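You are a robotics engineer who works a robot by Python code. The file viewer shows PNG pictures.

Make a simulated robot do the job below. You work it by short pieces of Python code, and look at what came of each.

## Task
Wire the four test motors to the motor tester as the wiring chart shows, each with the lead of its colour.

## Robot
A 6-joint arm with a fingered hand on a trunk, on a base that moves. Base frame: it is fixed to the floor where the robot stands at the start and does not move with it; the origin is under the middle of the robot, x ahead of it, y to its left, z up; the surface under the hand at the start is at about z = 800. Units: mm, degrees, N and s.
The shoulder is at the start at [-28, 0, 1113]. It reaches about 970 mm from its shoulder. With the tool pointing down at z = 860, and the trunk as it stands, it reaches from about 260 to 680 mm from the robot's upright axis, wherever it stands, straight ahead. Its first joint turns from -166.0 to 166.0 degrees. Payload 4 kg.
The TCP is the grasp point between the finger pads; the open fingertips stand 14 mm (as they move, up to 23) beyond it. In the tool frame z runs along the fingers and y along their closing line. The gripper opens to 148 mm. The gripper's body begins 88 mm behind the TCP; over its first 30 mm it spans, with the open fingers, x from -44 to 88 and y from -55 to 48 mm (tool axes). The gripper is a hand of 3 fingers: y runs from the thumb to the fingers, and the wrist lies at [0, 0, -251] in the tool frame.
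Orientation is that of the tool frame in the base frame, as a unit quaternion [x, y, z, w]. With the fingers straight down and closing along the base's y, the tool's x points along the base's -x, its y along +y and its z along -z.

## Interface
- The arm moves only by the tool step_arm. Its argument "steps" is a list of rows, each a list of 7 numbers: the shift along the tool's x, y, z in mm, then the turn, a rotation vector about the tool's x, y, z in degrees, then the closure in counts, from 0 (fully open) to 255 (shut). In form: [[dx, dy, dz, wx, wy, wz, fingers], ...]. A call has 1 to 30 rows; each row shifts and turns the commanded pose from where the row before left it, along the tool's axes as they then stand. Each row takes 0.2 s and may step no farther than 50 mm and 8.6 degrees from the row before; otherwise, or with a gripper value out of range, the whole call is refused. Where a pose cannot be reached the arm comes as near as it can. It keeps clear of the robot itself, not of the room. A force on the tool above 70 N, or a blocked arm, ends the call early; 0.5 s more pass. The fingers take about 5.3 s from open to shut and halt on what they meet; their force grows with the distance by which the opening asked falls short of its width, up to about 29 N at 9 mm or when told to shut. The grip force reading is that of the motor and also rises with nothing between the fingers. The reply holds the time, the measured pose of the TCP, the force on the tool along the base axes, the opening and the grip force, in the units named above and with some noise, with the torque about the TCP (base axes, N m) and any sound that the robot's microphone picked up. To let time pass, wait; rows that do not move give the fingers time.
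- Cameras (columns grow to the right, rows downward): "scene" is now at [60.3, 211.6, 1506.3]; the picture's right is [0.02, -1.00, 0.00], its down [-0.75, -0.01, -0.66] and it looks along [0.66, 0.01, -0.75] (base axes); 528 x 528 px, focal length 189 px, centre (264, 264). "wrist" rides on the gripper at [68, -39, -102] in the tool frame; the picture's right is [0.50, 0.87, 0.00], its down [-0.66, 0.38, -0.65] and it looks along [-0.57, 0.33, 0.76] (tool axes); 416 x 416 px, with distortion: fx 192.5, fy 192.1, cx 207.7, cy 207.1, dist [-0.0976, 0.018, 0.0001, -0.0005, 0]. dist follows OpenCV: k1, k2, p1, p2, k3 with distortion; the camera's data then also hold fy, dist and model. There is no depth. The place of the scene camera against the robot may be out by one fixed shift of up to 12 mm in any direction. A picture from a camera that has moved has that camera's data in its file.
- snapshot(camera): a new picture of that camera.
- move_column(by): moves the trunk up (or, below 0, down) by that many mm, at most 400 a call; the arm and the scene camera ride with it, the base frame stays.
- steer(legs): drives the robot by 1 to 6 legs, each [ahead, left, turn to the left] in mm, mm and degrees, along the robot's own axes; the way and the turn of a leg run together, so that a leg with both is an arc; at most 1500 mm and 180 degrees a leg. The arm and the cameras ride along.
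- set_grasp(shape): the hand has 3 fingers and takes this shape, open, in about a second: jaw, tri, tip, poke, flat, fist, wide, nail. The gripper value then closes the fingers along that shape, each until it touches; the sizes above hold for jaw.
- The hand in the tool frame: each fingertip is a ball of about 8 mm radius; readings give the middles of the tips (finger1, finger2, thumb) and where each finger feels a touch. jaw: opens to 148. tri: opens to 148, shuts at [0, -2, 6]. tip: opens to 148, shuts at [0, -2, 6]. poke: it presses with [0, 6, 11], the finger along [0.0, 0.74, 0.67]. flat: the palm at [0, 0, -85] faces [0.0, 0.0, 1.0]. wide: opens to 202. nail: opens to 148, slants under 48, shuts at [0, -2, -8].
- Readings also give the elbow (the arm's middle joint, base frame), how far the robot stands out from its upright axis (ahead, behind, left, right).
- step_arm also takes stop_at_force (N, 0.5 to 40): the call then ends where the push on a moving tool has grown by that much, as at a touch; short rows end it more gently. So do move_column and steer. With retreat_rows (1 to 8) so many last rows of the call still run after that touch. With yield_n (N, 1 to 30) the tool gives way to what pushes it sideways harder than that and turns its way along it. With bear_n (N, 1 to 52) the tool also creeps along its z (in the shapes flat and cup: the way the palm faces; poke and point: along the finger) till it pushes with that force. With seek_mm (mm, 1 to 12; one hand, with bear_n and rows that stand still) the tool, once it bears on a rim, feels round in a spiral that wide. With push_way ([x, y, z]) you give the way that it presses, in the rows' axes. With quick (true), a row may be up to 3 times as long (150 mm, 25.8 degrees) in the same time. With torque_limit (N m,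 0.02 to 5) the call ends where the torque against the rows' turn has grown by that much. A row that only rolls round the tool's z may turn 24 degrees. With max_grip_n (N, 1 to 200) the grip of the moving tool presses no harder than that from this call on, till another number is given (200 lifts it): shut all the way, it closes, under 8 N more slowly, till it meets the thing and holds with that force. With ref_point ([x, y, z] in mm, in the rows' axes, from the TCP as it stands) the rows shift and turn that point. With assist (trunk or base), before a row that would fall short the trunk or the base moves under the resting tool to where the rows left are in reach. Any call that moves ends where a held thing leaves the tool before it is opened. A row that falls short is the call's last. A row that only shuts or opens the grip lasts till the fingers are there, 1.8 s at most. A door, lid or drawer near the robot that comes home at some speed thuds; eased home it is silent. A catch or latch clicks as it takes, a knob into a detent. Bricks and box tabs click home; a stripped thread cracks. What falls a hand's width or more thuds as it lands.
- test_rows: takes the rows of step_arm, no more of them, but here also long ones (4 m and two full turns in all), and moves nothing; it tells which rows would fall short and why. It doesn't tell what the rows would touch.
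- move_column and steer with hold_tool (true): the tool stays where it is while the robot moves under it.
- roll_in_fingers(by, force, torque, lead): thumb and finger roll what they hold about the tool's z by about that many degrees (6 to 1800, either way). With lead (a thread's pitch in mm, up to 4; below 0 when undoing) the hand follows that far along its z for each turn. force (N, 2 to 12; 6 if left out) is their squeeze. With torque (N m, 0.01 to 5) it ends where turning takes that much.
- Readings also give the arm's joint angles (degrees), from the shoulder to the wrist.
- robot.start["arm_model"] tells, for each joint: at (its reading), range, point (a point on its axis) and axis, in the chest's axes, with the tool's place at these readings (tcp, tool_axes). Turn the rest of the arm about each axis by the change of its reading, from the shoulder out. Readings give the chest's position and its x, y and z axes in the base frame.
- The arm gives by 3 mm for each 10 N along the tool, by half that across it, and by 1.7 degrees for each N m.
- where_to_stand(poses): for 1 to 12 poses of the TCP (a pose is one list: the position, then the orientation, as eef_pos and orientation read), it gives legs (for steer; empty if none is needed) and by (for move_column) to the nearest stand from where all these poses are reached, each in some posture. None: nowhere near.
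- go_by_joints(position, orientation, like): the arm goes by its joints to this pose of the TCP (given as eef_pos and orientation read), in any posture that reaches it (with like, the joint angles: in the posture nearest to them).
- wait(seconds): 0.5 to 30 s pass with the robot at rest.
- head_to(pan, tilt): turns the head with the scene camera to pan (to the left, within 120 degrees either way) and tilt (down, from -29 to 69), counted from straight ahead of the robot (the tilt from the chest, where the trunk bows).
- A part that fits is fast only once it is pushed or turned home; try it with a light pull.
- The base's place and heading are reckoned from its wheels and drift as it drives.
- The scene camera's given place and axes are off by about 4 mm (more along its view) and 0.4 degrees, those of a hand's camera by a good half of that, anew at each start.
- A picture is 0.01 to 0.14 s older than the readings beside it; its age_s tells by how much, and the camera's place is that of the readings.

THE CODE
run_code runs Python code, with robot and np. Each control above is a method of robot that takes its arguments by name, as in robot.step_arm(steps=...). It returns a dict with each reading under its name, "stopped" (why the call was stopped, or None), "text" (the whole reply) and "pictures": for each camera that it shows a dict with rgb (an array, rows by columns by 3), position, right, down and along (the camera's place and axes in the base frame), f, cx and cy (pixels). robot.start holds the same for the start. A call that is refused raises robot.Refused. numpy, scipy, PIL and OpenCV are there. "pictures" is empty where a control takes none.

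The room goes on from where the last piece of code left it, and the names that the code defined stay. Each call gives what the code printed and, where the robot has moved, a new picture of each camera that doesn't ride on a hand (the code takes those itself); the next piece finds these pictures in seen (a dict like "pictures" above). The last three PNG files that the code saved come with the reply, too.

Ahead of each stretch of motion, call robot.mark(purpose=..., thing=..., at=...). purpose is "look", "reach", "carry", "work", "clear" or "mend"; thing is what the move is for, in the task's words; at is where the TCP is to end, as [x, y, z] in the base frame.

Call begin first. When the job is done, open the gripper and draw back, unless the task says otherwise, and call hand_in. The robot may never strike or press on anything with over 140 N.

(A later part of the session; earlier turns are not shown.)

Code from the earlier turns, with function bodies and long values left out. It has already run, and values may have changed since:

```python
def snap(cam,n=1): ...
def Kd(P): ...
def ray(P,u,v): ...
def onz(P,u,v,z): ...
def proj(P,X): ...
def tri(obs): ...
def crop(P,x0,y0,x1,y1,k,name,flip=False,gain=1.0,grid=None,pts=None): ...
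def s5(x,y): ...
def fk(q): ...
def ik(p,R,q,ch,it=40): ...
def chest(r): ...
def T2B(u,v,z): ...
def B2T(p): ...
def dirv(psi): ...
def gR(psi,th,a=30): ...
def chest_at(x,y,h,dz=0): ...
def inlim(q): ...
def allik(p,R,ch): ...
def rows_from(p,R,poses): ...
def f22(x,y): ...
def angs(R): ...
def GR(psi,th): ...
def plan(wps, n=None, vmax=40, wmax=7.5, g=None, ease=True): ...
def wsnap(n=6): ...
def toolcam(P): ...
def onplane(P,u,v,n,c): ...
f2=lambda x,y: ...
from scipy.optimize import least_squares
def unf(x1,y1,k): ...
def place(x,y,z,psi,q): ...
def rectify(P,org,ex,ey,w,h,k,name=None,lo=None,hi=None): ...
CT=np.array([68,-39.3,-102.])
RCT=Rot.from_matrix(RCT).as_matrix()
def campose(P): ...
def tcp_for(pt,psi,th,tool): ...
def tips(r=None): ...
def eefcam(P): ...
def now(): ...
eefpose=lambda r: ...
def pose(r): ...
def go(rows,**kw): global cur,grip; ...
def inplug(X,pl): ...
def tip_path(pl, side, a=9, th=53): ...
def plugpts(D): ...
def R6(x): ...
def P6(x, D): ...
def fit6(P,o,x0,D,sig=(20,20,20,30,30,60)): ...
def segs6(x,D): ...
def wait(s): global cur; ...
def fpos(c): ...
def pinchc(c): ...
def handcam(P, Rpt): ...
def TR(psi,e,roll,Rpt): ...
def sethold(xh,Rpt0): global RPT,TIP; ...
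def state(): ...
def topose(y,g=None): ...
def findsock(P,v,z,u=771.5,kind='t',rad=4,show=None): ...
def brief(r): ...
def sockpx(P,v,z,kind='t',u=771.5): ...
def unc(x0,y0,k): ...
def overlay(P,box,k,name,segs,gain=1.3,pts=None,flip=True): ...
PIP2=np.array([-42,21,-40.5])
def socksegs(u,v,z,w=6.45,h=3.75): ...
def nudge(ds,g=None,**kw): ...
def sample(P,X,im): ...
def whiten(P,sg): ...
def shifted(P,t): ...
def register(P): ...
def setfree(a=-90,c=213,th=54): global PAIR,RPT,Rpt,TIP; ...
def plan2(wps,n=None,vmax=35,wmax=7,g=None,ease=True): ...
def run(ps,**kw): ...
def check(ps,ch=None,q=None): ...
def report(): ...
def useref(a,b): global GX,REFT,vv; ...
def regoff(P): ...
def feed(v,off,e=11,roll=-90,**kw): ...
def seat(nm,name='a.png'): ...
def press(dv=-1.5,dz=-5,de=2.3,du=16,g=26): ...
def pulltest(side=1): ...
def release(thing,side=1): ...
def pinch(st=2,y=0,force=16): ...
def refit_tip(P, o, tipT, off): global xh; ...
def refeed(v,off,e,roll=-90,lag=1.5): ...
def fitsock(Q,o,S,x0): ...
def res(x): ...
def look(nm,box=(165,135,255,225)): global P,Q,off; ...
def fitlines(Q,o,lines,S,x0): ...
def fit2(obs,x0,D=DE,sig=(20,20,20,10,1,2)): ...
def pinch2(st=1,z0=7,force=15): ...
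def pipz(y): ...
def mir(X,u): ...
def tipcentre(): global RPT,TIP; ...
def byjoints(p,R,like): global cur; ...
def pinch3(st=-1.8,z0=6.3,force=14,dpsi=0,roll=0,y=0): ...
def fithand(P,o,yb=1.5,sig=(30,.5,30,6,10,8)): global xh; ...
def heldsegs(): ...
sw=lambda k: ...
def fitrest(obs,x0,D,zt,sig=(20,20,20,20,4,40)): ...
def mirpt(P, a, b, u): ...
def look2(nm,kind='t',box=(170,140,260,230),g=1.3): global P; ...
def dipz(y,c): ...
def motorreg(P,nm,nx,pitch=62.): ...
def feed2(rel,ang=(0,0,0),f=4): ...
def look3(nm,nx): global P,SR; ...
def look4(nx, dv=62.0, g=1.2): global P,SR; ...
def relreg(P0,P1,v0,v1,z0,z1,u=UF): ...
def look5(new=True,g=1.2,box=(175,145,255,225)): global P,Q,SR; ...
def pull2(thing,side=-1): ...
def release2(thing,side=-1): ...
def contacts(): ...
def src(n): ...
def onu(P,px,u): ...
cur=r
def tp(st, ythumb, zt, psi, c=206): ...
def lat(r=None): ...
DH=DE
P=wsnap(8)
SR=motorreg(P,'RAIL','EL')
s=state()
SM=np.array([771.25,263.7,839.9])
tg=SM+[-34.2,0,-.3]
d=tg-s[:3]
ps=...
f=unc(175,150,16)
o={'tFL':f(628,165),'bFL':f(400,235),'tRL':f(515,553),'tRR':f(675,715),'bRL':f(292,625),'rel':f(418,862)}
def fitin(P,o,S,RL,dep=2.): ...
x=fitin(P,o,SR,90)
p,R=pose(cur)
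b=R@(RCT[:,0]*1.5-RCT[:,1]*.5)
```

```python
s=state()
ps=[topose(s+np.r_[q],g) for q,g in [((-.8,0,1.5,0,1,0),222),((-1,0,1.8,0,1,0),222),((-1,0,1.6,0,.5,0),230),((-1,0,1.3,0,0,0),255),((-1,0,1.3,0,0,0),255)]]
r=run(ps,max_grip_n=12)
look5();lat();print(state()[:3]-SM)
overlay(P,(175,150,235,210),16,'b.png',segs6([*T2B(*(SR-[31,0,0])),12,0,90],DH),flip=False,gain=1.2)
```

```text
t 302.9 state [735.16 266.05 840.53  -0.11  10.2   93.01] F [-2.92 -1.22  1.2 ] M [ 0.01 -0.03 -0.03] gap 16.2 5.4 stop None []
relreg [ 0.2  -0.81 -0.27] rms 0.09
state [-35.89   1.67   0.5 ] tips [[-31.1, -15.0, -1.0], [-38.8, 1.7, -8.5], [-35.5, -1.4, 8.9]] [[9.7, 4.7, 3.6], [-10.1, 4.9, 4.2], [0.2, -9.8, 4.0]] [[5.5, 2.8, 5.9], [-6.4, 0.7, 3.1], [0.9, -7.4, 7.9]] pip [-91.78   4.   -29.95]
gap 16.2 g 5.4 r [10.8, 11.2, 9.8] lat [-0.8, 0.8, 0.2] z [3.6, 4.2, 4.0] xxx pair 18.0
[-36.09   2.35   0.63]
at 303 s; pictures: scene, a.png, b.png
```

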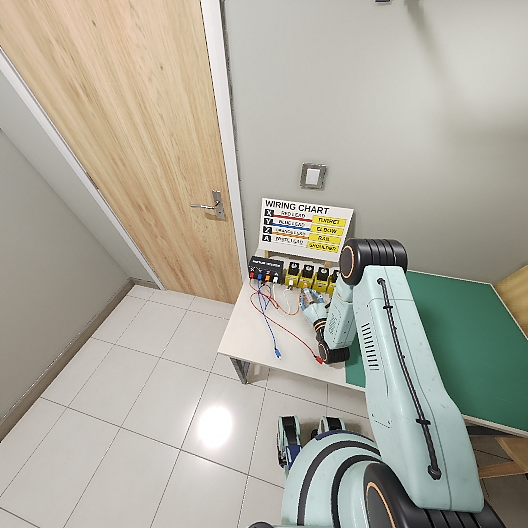

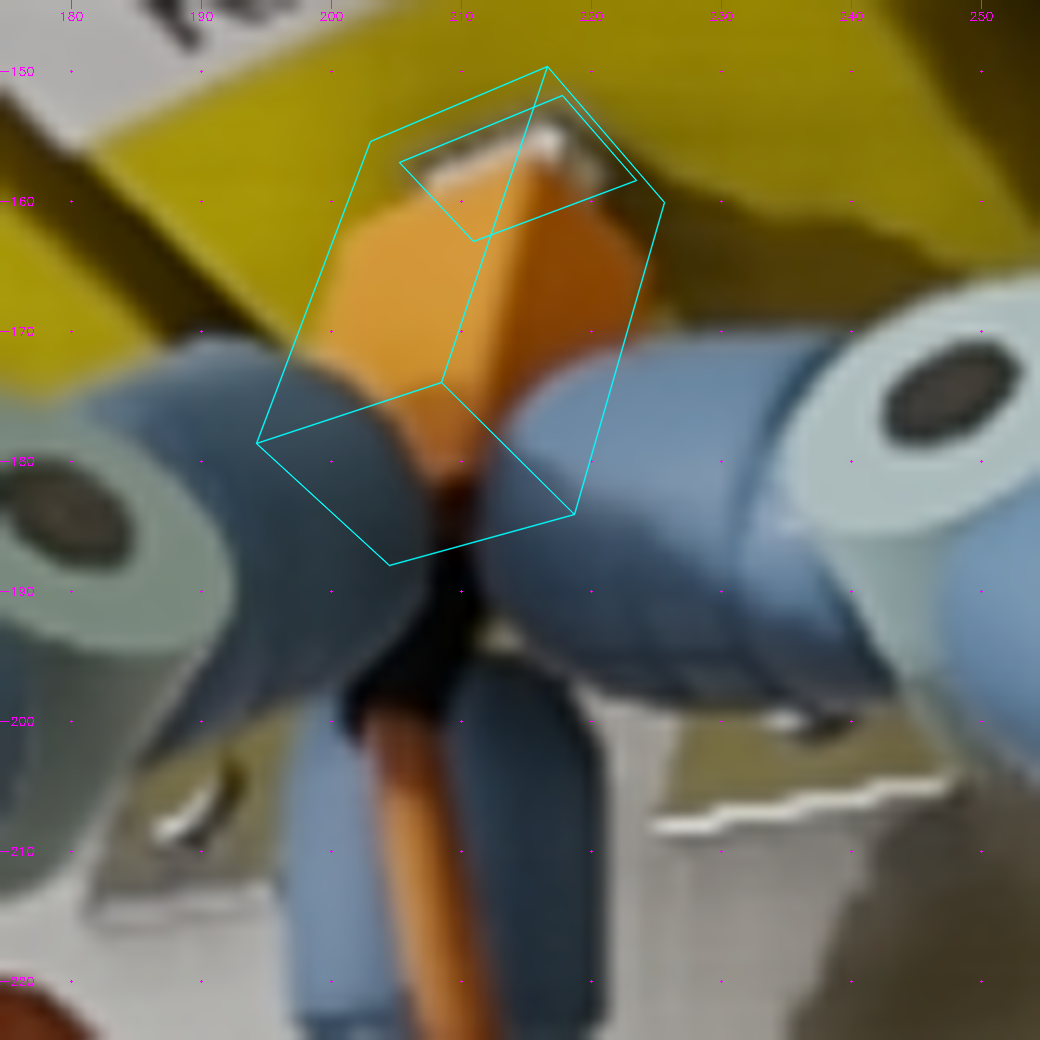

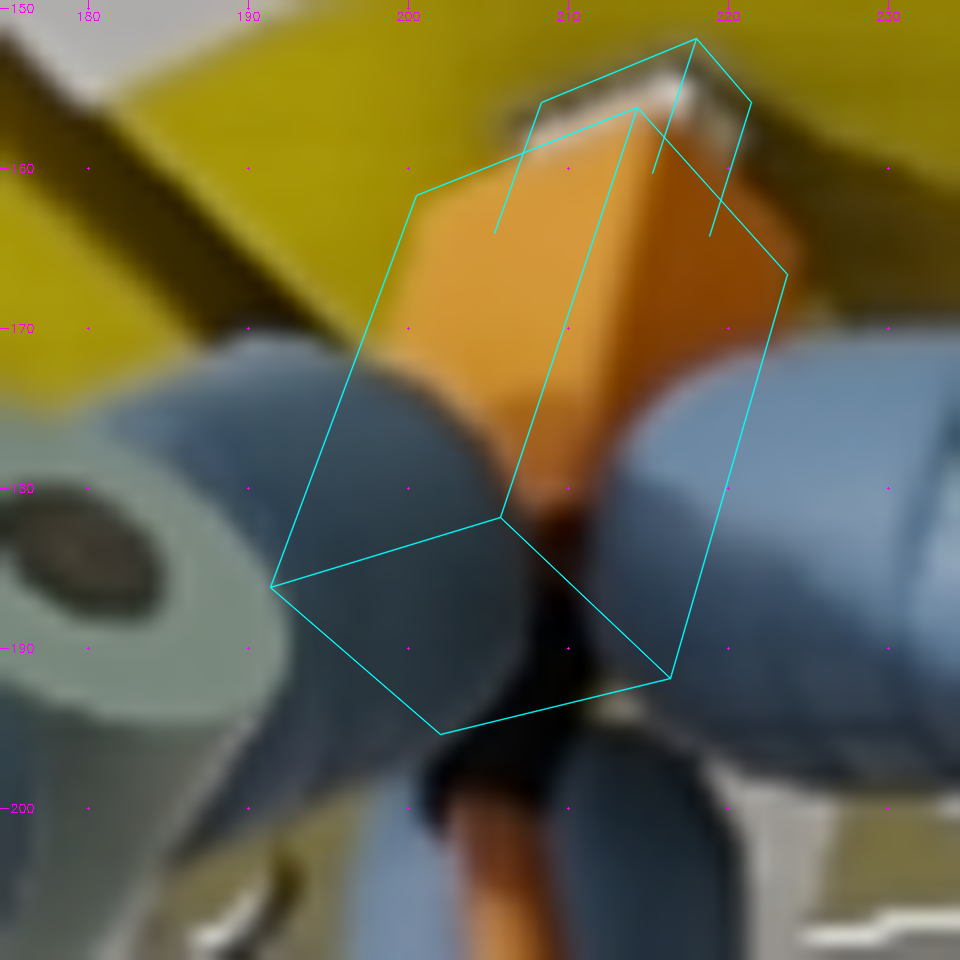

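```python
r=nudge([(2,.5,0),(4,1,-.2),(6,1.3,-.4),(6,1.3,-.4)],max_grip_n=12)
look5();lat();print(state()[:3]-SM)
overlay(P,(175,150,235,210),16,'b.png',segs6([*T2B(*(SR-[31,0,0])),12,0,90],DH),flip=False,gain=1.2)
```

```text
t 303.8 state [737.05 266.95 840.01  -0.09  10.22  93.06] F [-10.57  -1.64   0.  ] M [0.03 0.   0.03] gap 15.8 5.0 stop None []
relreg [ 0.65 -0.58 -0.16] rms 0.10
state [-33.55   2.79   0.09] tips [[-27.6, -13.9, -2.6], [-37.3, 3.2, -10.3], [-33.1, -0.3, 8.5]] [[9.8, 5.9, 4.7], [-11.3, 6.0, 3.7], [0.2, -9.8, 4.0]] [[3.7, 3.6, 6.6], [-6.8, 1.4, 4.6], [-1.0, -6.6, 7.1]] pip [-89.44   5.14 -30.36]
gap 15.8 g 5.0 r [11.4, 12.8, 9.8] lat [0.2, 0.5, 0.2] z [4.7, 3.7, 4.0] xxx pair 19.5
[-34.2    3.25   0.11]
at 304 s; pictures: scene, a.png, b.png
```

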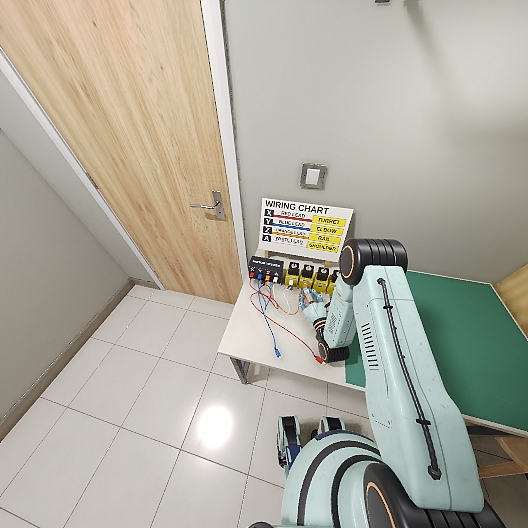

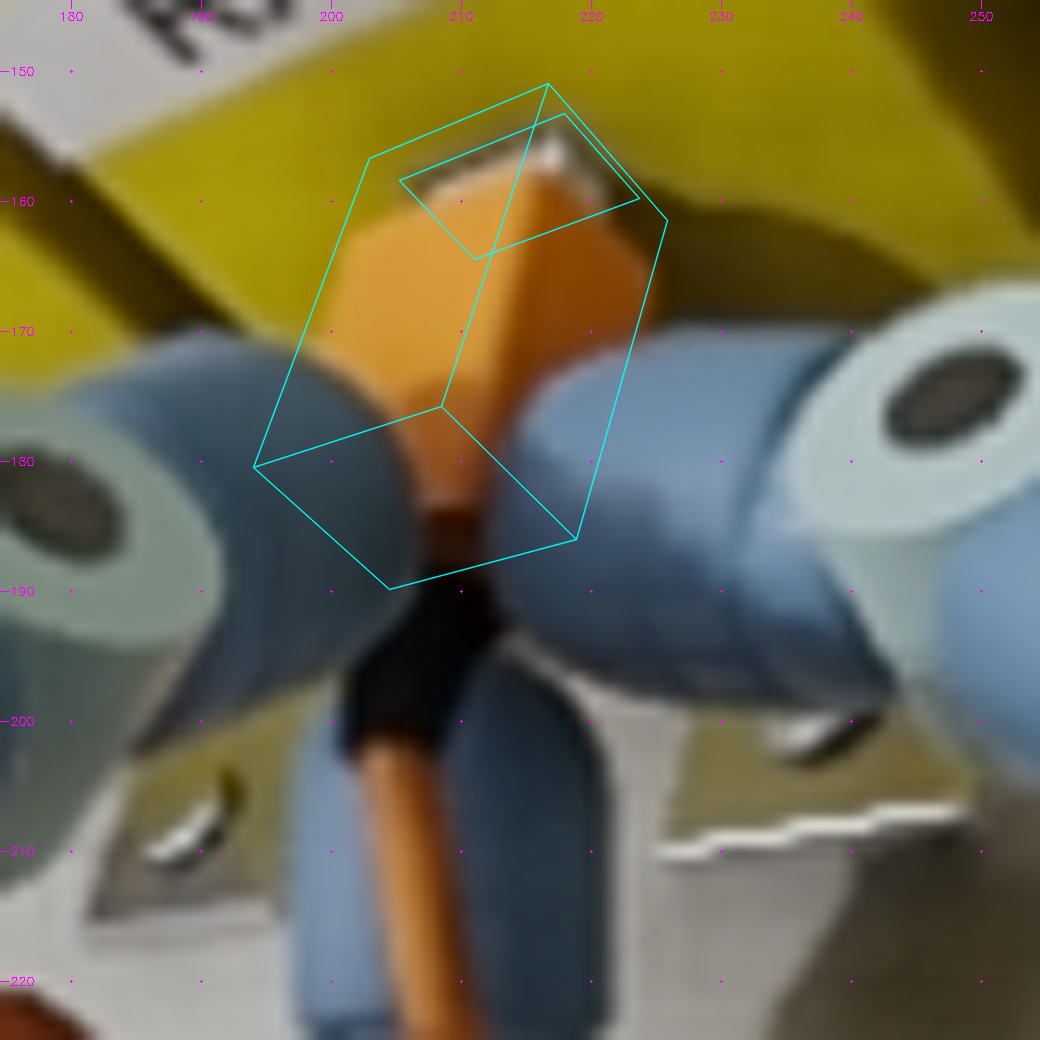

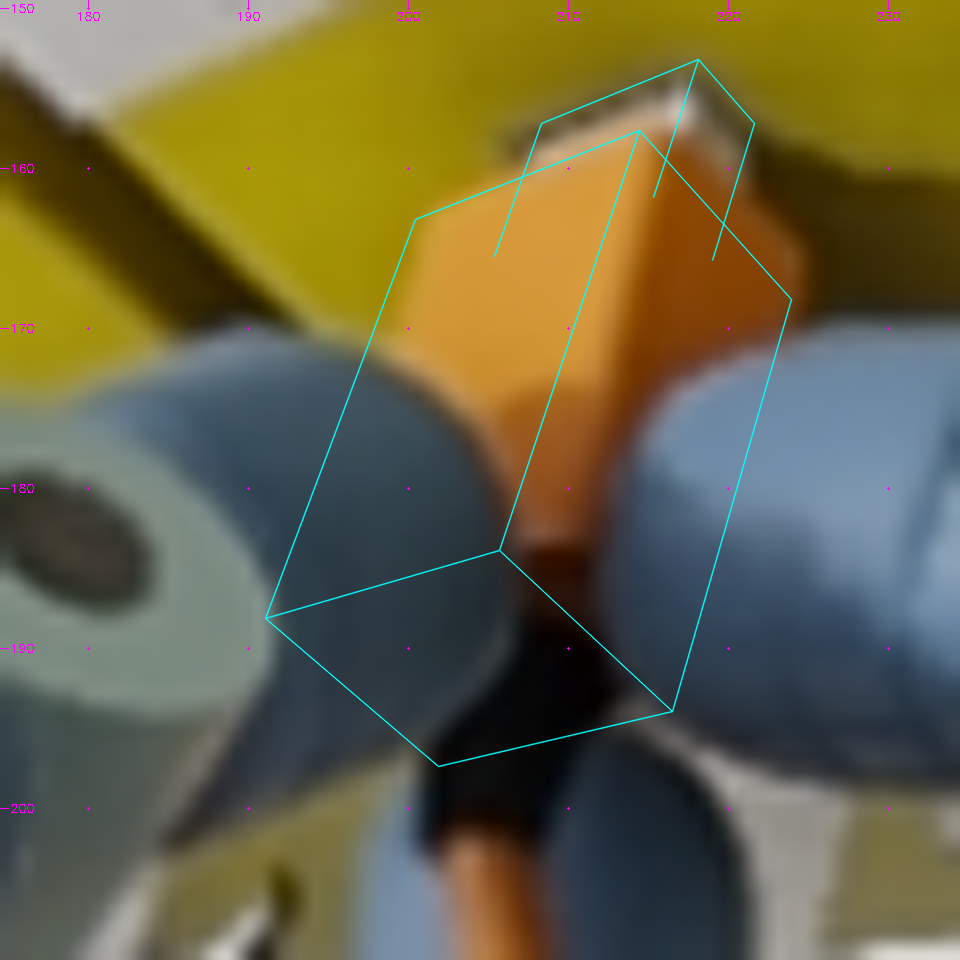

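```python
r=nudge([(.5,.3,0),(2,.7,.1),(4.5,1,.2),(7,1.2,.3),(7,1.2,.3)],max_grip_n=20)
look5();lat();print(state()[:3]-SM)
overlay(P,(175,150,235,210),16,'b.png',segs6([*T2B(*(SR-[31,0,0])),12,0,90],DH),flip=False,gain=1.2)
```

```text
t 305.3 state [742.99 267.35 841.78  -0.18  10.08  92.98] F [-13.15  -3.65   3.1 ] M [-0.01 -0.06 -0.02] gap 15.2 17.2 stop None ['heard: snap']
relreg [ 0.36 -0.72 -1.03] rms 0.10
state [-27.9    3.06   1.  ] tips [[-24.3, -13.2, -2.3], [-31.7, 3.4, -9.4], [-28.3, 0.3, 9.2]] [[8.2, 6.2, 2.9], [-11.3, 6.0, 3.7], [-0.5, -9.8, 3.4]] [[4.1, 5.8, 8.9], [-6.7, 1.5, 5.3], [-0.7, -5.7, 6.1]] pip [-83.72   5.43 -29.57]
gap 15.2 g 17.2 r [10.2, 12.8, 9.8] lat [1.3, 0.5, -0.5] z [2.9, 3.7, 3.4] xxx pair 19.1
[-28.26   3.65   1.88]
at 305 s; pictures: scene, a.png, b.png
```

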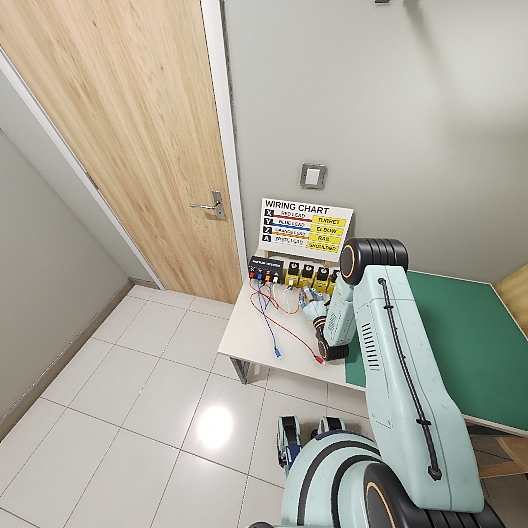

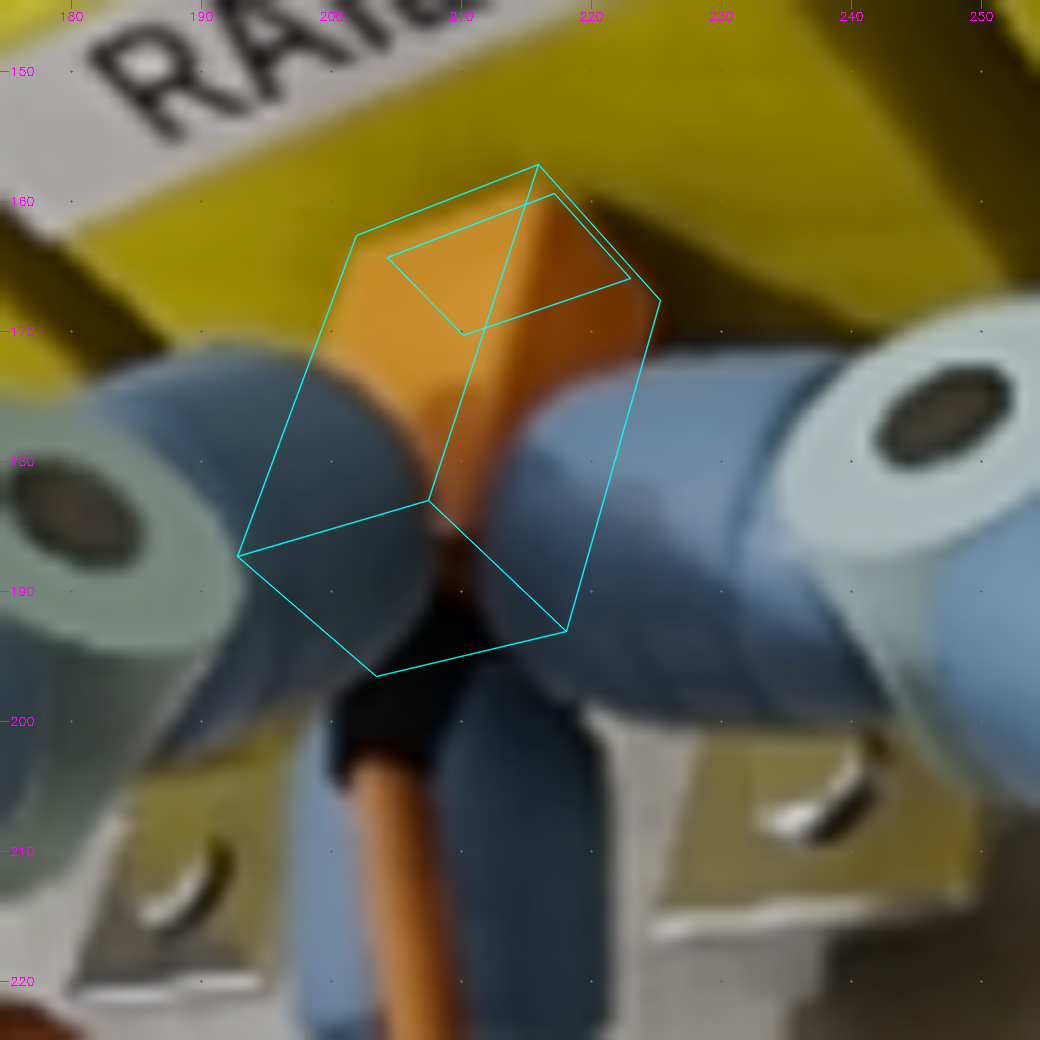

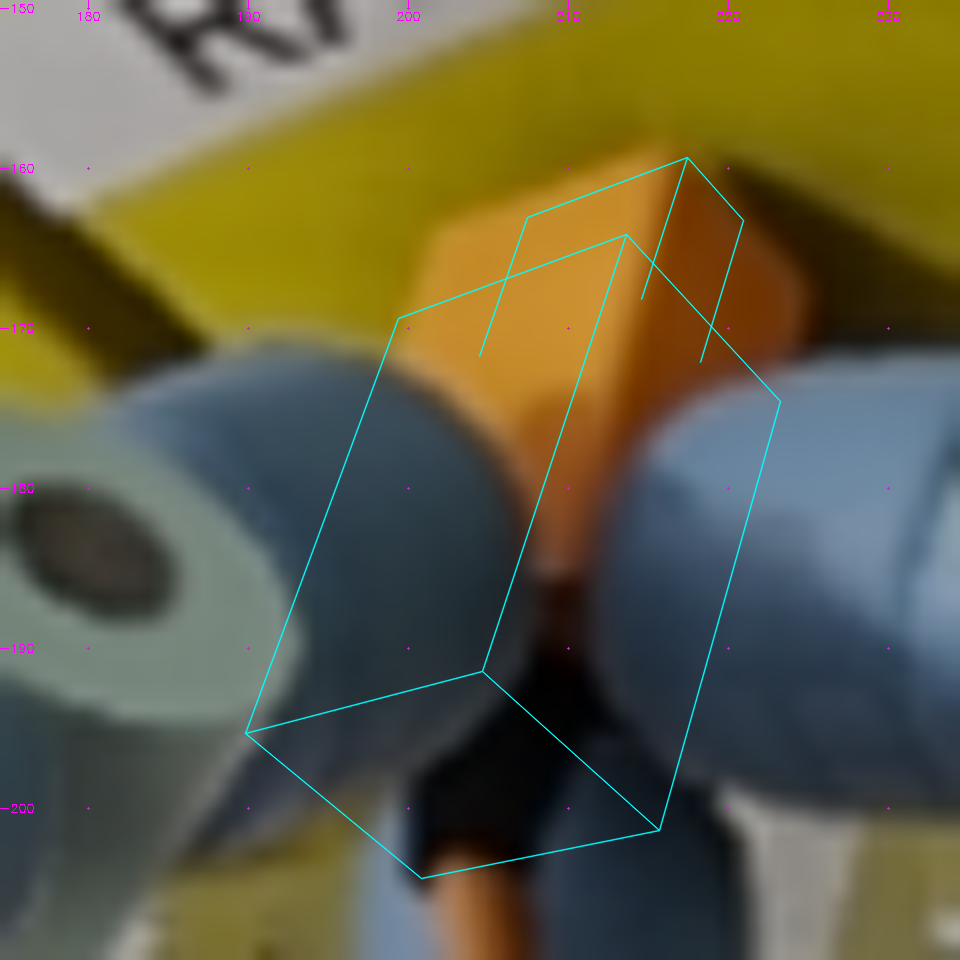

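```python
r=nudge([(2,.3,0),(3.6,.5,0),(3.6,.5,0)])
look5();lat()
import shutil;shutil.copy('a.png','b.png')
r=pull2('orange lead, plug in RAIL motor')
look5();lat()
```

```text
t 306.0 state [744.18 266.76 840.93  -0.2   10.11  92.96] F [-18.91  -5.28   4.1 ] M [-0.03 -0.05 -0.03] gap 15.2 19.9 stop None []
relreg [-0.39 -0.36 -0.05] rms 0.10
state [-27.46   2.83   1.11] tips [[-23.8, -13.4, -2.2], [-31.2, 3.2, -9.3], [-27.9, 0.1, 9.3]] [[8.2, 6.2, 2.9], [-11.3, 6.0, 3.7], [-0.5, -9.8, 3.4]] [[5.0, 6.2, 9.2], [-8.6, 2.0, 6.5], [-0.9, -6.5, 4.9]] pip [-83.3    5.21 -29.42]
gap 15.2 g 19.9 r [10.2, 12.8, 9.8] lat [1.3, 0.5, -0.5] z [2.9, 3.7, 3.4] xxx pair 19.1
t 307.2 state [741.83 266.41 841.95  -0.49   9.99  92.98] F [ 0.52 -2.22  2.37] M [-0.03 -0.11 -0.12] gap 13.8 17.9 stop None []
relreg [0.2  0.29 0.26] rms 0.11
state [-29.23   3.13   2.45] tips [[-25.7, -13.1, -0.9], [-32.3, 2.0, -7.8], [-29.9, -0.0, 10.0]] [[8.2, 6.2, 2.9], [-9.7, 6.5, 3.7], [-0.5, -9.0, 3.1]] [[3.5, 6.4, 9.3], [-7.9, 2.7, 7.6], [-0.4, -6.2, 7.2]] pip [-84.99   5.78 -28.2 ]
gap 13.8 g 17.9 r [10.2, 11.7, 9.0] lat [1.3, -0.8, -0.5] z [2.9, 3.7, 3.1] xxx pair 18.0
at 307 s; pictures: scene, b.png, a.png
```

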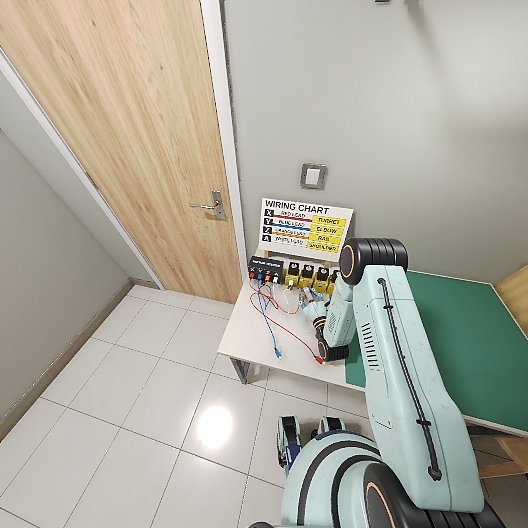

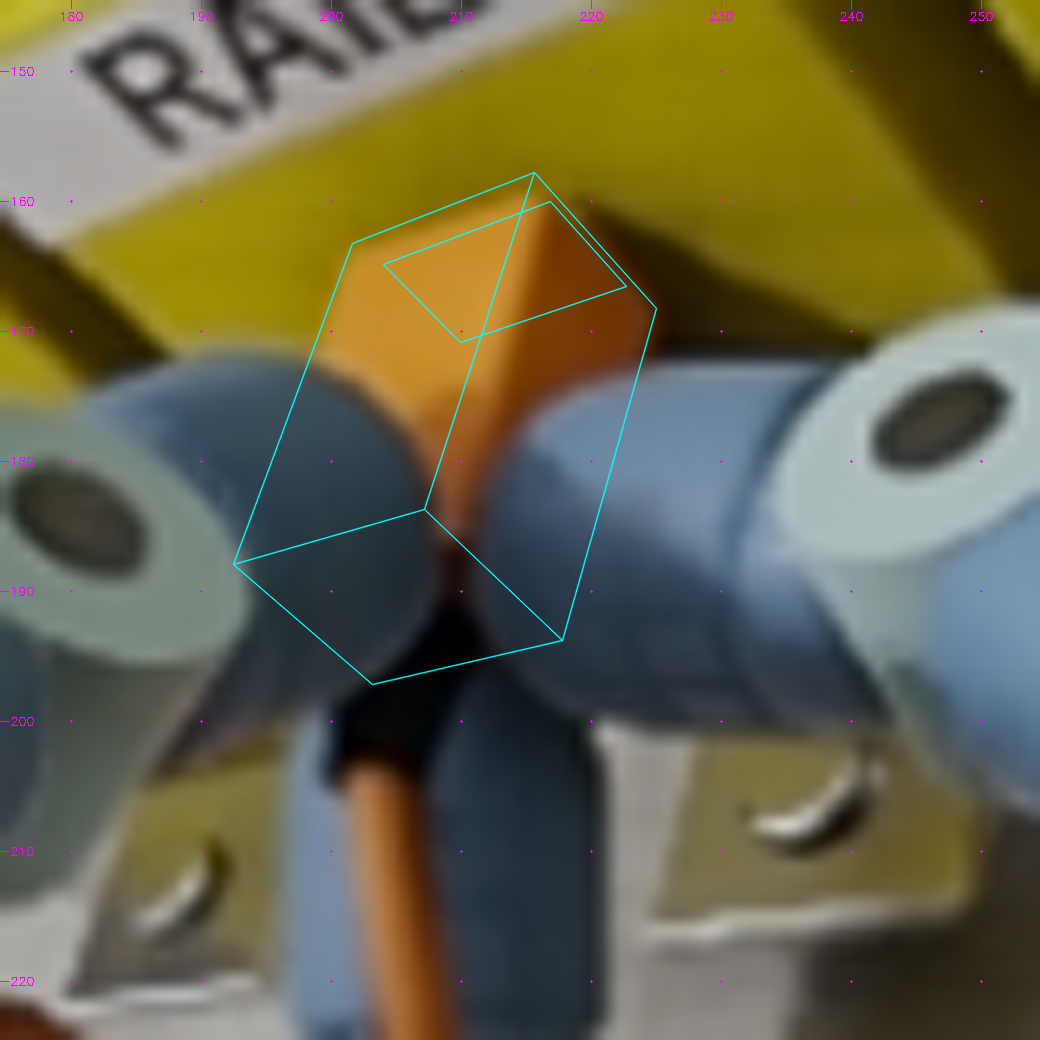

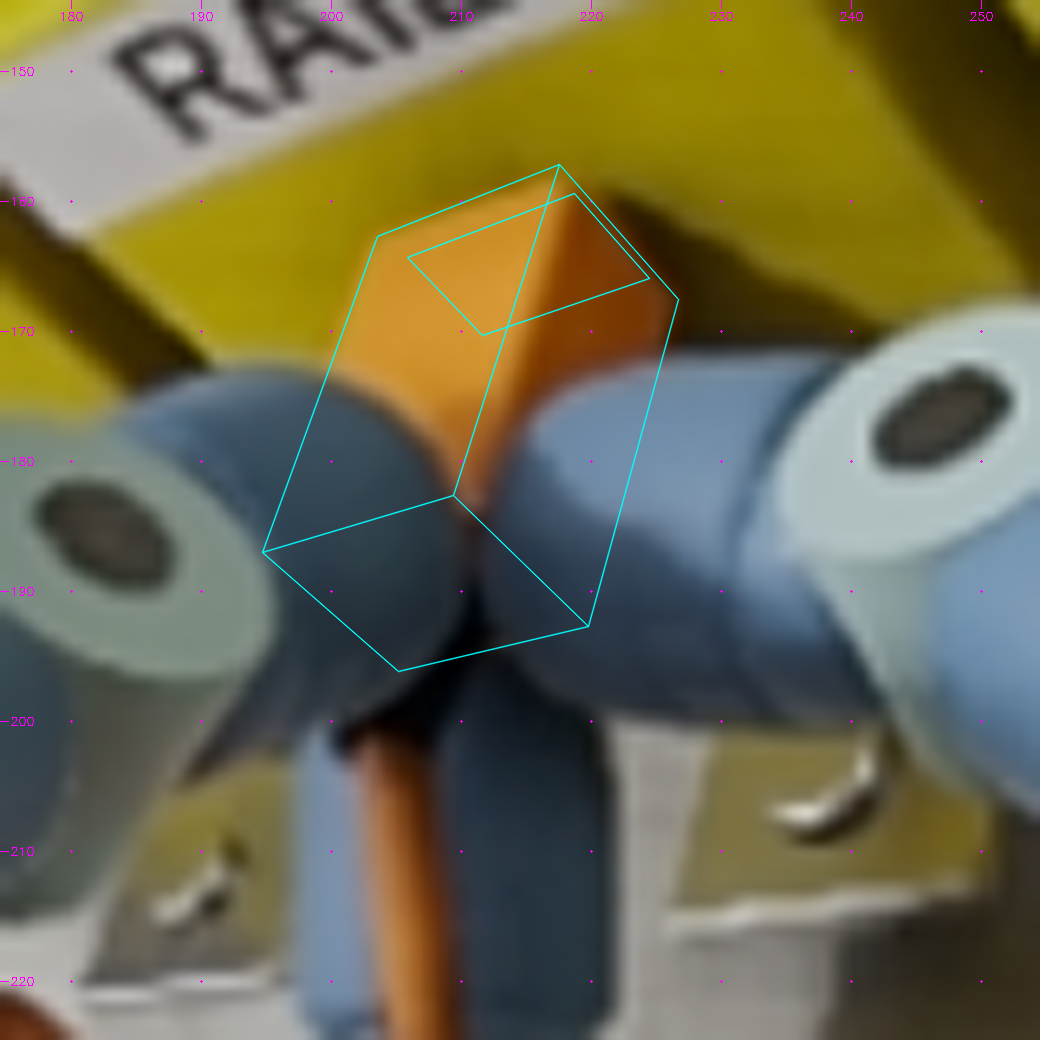

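```python
r=nudge([(-1.2,-.3,.3),(-2.2,-.5,.5),(-2.2,-.5,.5),(-2.2,-.5,.5)])
look5();lat();shutil.copy('a.png','b.png')
r=release2('orange lead, plug in RAIL motor')
P=wsnap(6);crop(P,0,0,416,416,2,'a.png',gain=1.2)
S=snap('scene',8);crop(S,235,250,355,370,8,'c.png',gain=1.2)
```

```text
t 308.1 state [741.38 266.47 842.13  -0.53  10.02  92.98] F [ 4.98 -1.83  1.35] M [-0.02 -0.05 -0.12] gap 13.9 17.4 stop None []
relreg [0.24 0.35 0.11] rms 0.11
state [-29.63   3.25   2.48] tips [[-26.1, -13.0, -0.8], [-32.7, 2.1, -7.8], [-30.3, 0.1, 10.0]] [[8.2, 6.2, 2.9], [-9.7, 6.5, 3.7], [-0.5, -9.0, 3.1]] [[5.1, 5.8, 9.7], [-8.2, 1.9, 8.1], [-1.9, -4.9, 6.8]] pip [-85.41   5.96 -28.14]
gap 13.9 g 17.4 r [10.2, 11.7, 9.0] lat [1.3, -0.8, -0.5] z [2.9, 3.7, 3.1] xxx pair 18.0
t 311.1 state [716.62 232.04 866.27  -0.36  15.95  92.96] F [ 0.31 -0.47 -0.9 ] M [-0.03  0.02  0.  ] gap 25.6 0.0 stop None []
at 311 s; pictures: scene, b.png, a.png, c.png
```

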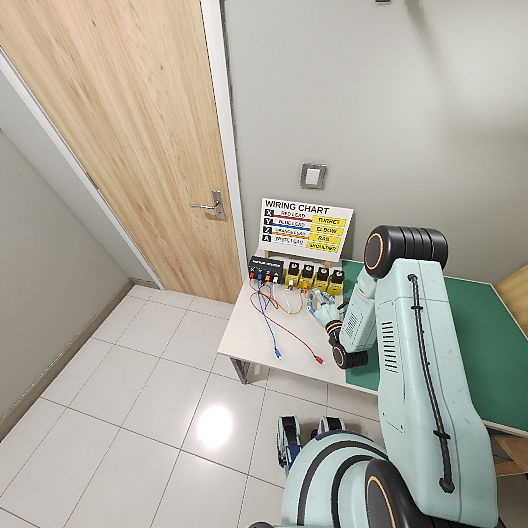

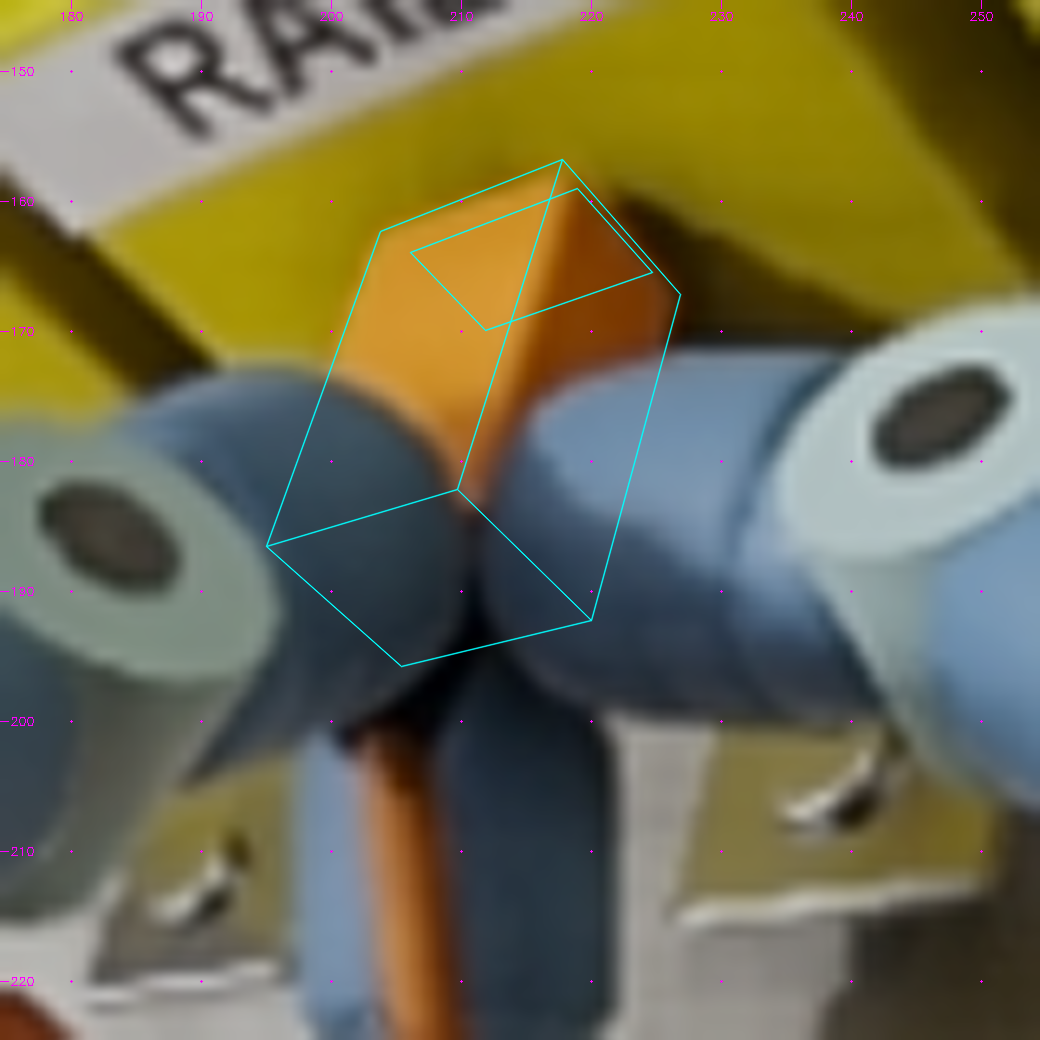

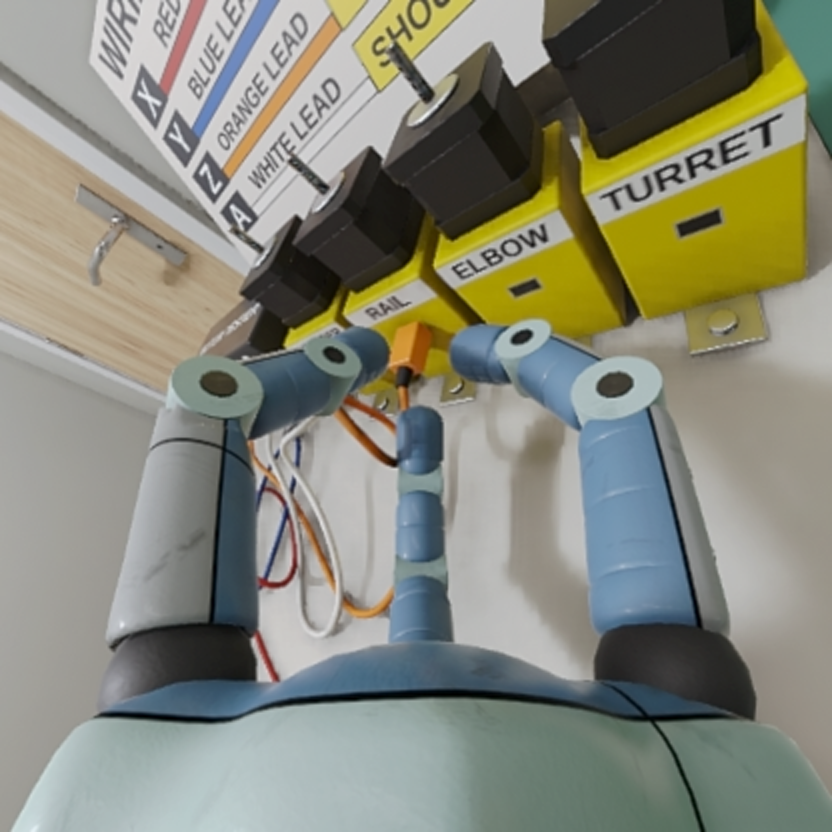

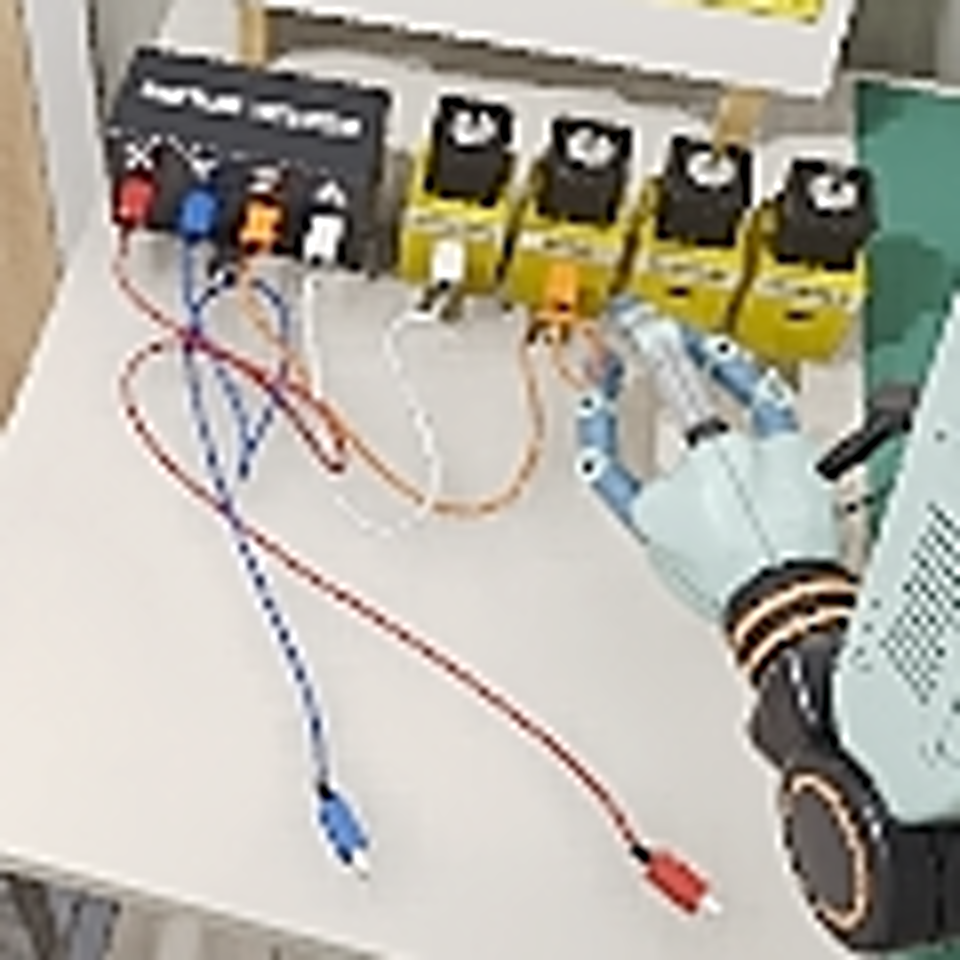

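```python
S=snap('scene',14);crop(S,262,335,332,375,16,'a.png',gain=1.,grid=5)
crop(S,240,270,310,330,14,'b.png',gain=1.,grid=10)
```

```text
at 311 s; pictures: a.png, b.png
```

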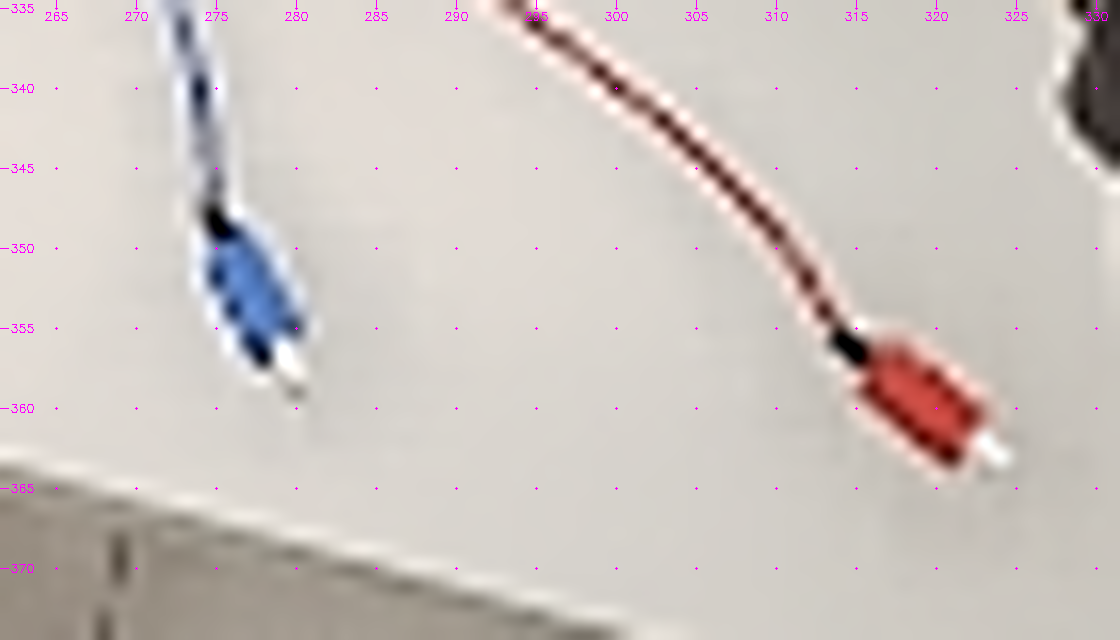

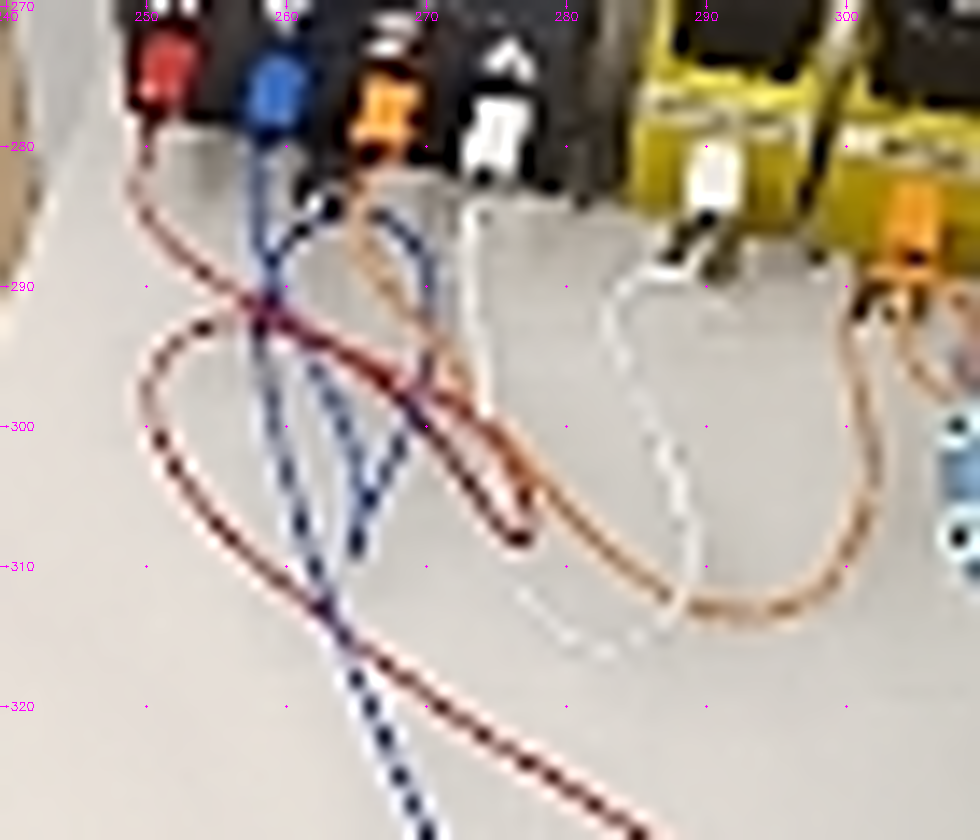

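```python
g=unc(262,335,16)
for nm,a,b in (('blue',(228,240),(298,385)),('red',(868,362),(1010,462))):
    A=onz(S,*g(*a),805);B=onz(S,*g(*b),805);print(nm,B2T(A),B2T(B),np.degrees(np.arctan2(*(B-A)[1::-1])),np.linalg.norm(B-A))
print([j['range'] for j in robot.start['arm_model']['joints']] if 'joints' in robot.start['arm_model'] else robot.start['arm_model'])
setfree(30,210);ch=chest(cur)
for psi in (-115,-110,-105,-100,-95):
  for e_,ro in ((0,0),(0,4),(8,0),(8,4)):
    p,R,_=topose([485,334,808,psi,e_,ro]);q,e=ik(p,R,[-25,55,0,90,150,-70,50],ch);print(psi,e_,ro,q.round(),round(e,4))
print(state(),cur['joint angles'])
```

```text
blue [481.64 340.91 805.  ] [455.96 320.58 805.  ] -129.63330340545394 32.75733381880609
red [489.09 201.79 805.  ] [476.11 171.5  805.  ] -101.19645429020397 32.953766607362766
{'at': [-29.73, 11.52, 0.0, 95.83, -4.48, 65.54, -58.66], 'range': [[-164.0, 164.0], [-84.0, 118.0], [0.0, 0.0], [2.0, 147.0], [-164.0, 164.0], [-115.0, 115.0], [-172.0, 172.0]], 'point': [[30.0, 0.0, -167.5], [30.0, 0.0, 0.0], [49.5, 11.1, 110.1], [127.3, 55.6, 359.3], [228.8, 113.5, 362.6], [423.6, 224.8, 292.5], [433.6, 224.8, 223.2]], 'axis': [[0.0, 0.0, -1.0], [-0.4959, 0.8684, 0.0], [0.0, 0.0, 0.0], [-0.4959, 0.8684, 0.0], [0.8288, 0.4733, -0.2983], [-0.5146, 0.8542, -0.0746], [0.1434, 0.0, -0.9897]], 'slides': [False, False, False, False, False, False, False], 'tcp': [459.5, 224.8, 44.4], 'tool_axes': [[-0.9897, 0.0001, -0.1434], [0.0001, 1.0, 0.0], [0.1434, 0.0, -0.9897]]}
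-115 0 0 [-32.  56.   0.  88. 170. -83.  59.] 0.0
-115 0 4 [-33.  56.   0.  89. 169. -83.  64.] 0.0
-115 8 0 [-32.  50.   0.  96. 170. -73.  60.] 0.0
-115 8 4 [-33.  50.   0.  96. 168. -73.  64.] 0.0
-110 0 0 [-34.  55.   0.  89. 167. -83.  58.] 0.0
-110 0 4 [-35.  55.   0.  90. 166. -82.  62.] 0.0
-110 8 0 [-33.  50.   0.  96. 167. -73.  58.] 0.0
-110 8 4 [-34.  50.   0.  97. 166. -73.  63.] 0.0
-105 0 0 [-35.  55.   0.  90. 165. -82.  57.] 0.0
-105 0 4 [-36.  55.   0.  91. 163. -82.  61.] 0.0
-105 8 0 [-35.  50.   0.  97. 165. -72.  57.] 0.0
-105 8 4 [-36.  50.   0.  98. 163. -72.  62.] 0.0
-100 0 0 [-37.  55.   0.  91. 162. -81.  56.] 0.0
-100 0 4 [-38.  55.   0.  92. 160. -81.  60.] 0.0
-100 8 0 [-37.  50.   0.  98. 162. -72.  56.] 0.0
-100 8 4 [-38.  50.   0.  99. 160. -71.  61.] 0.0
-95 0 0 [-39.  55.   0.  93. 159. -80.  55.] 0.0
-95 0 4 [-40.  55.   0.  94. 157. -80.  59.] 0.0
-95 8 0 [-38.  49.   0.  99. 159. -71.  55.] 0.0
-95 8 4 [-39.  49.   0. 100. 157. -70.  60.] 0.0
[715.13 235.73 867.09  -0.36  15.95  92.96] [7.9, 54.1, 0.0, 137.2, -19.9, -97.5, 156.4]
at 311 s; pictures: none, as the robot has not moved
```

```python
print(B2T(onz(S,304.8,285.3,845)),B2T(onz(S,290.5,282.2,845)))
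wps=[[705,228,895,-8,16,80],[680,225,915,-30,14,50],[635,245,915,-62,10,22],[560,295,890,-90,4,5],[495,336,845,-99,0,0],[484,339,826,-99.5,0,0]]
ps=plan2(wps,g=200,vmax=32,wmax=7.5);check(ps)
for p,R,g_ in ps[::3]: print(B2T(p).round(),'wrist',B2T(p-251*R[:,2]).round(),'pip',B2T(p+R@PIP2).round(),'cam',B2T(p+R@CT).round())
```

```text
[753.9  270.37 845.  ] [755.91 331.87 845.  ]
BAD [689.58 215.08 914.35] [ -6.89  31.15   0.   147.08  13.38 -68.88 138.25] 4.120032608051494e-08
n 21 qmin [-38.  24.  92. -18. -95.  50.] qmax [  7.  53. 147. 162. -50. 155.] dq 16.0 step 31.4 7.41
Traceback (most recent call last):
  File "code242", line 3, in <module>
    ps=plan2(wps,g=200,vmax=32,wmax=7.5);check(ps)
                                         ~~~~~^^^^
  File "code63", line 10, in check
    assert not bad and ms[0]<50 and ms[1]<8.6
           ^^^^^^^^^^^^^^^^^^^^^^^^^^^^^^^^^^
AssertionError
at 311 s; pictures: none, as the robot has not moved
```

```python
wps=[[712,228,892,-8,15,80],[698,222,910,-30,13,50],[645,240,912,-62,10,22],[565,290,888,-90,4,5],[498,331,845,-99,0,0],[486,333,826,-99.5,0,0]]
ps=plan2(wps,g=200,vmax=30,wmax=7);check(ps)
robot.mark(purpose='reach',thing='blue lead, motor plug',at=ps[-1][0].tolist())
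r=run(ps,max_grip_n=10);print(r['joint angles']);lat()
P=wsnap(8);crop(P,145,160,225,240,12,'a.png',gain=1.4,grid=10);crop(P,0,0,416,416,2,'b.png',gain=1.2)
```

```text
n 23 qmin [-37.  26.  92. -18. -95.  50.] qmax [  7.  53. 145. 161. -50. 155.] dq 15.0 step 28.7 6.75
t 316.1 state [485.16 332.98 825.23 -99.3   -0.06   0.09] F [-0.23  0.36  0.2 ] M [0.   0.02 0.01] gap 32.7 0.1 stop None []
[-37.5, 52.5, 0.0, 92.9, 161.5, -82.2, 55.4]
gap 32.7 g 0.1 r [23.8, 24.2, 23.3] lat [-0.4, 0.3, -0.2] z [5.3, 5.9, 5.6] --- pair 40.9
at 316 s; pictures: scene, a.png, b.png
```

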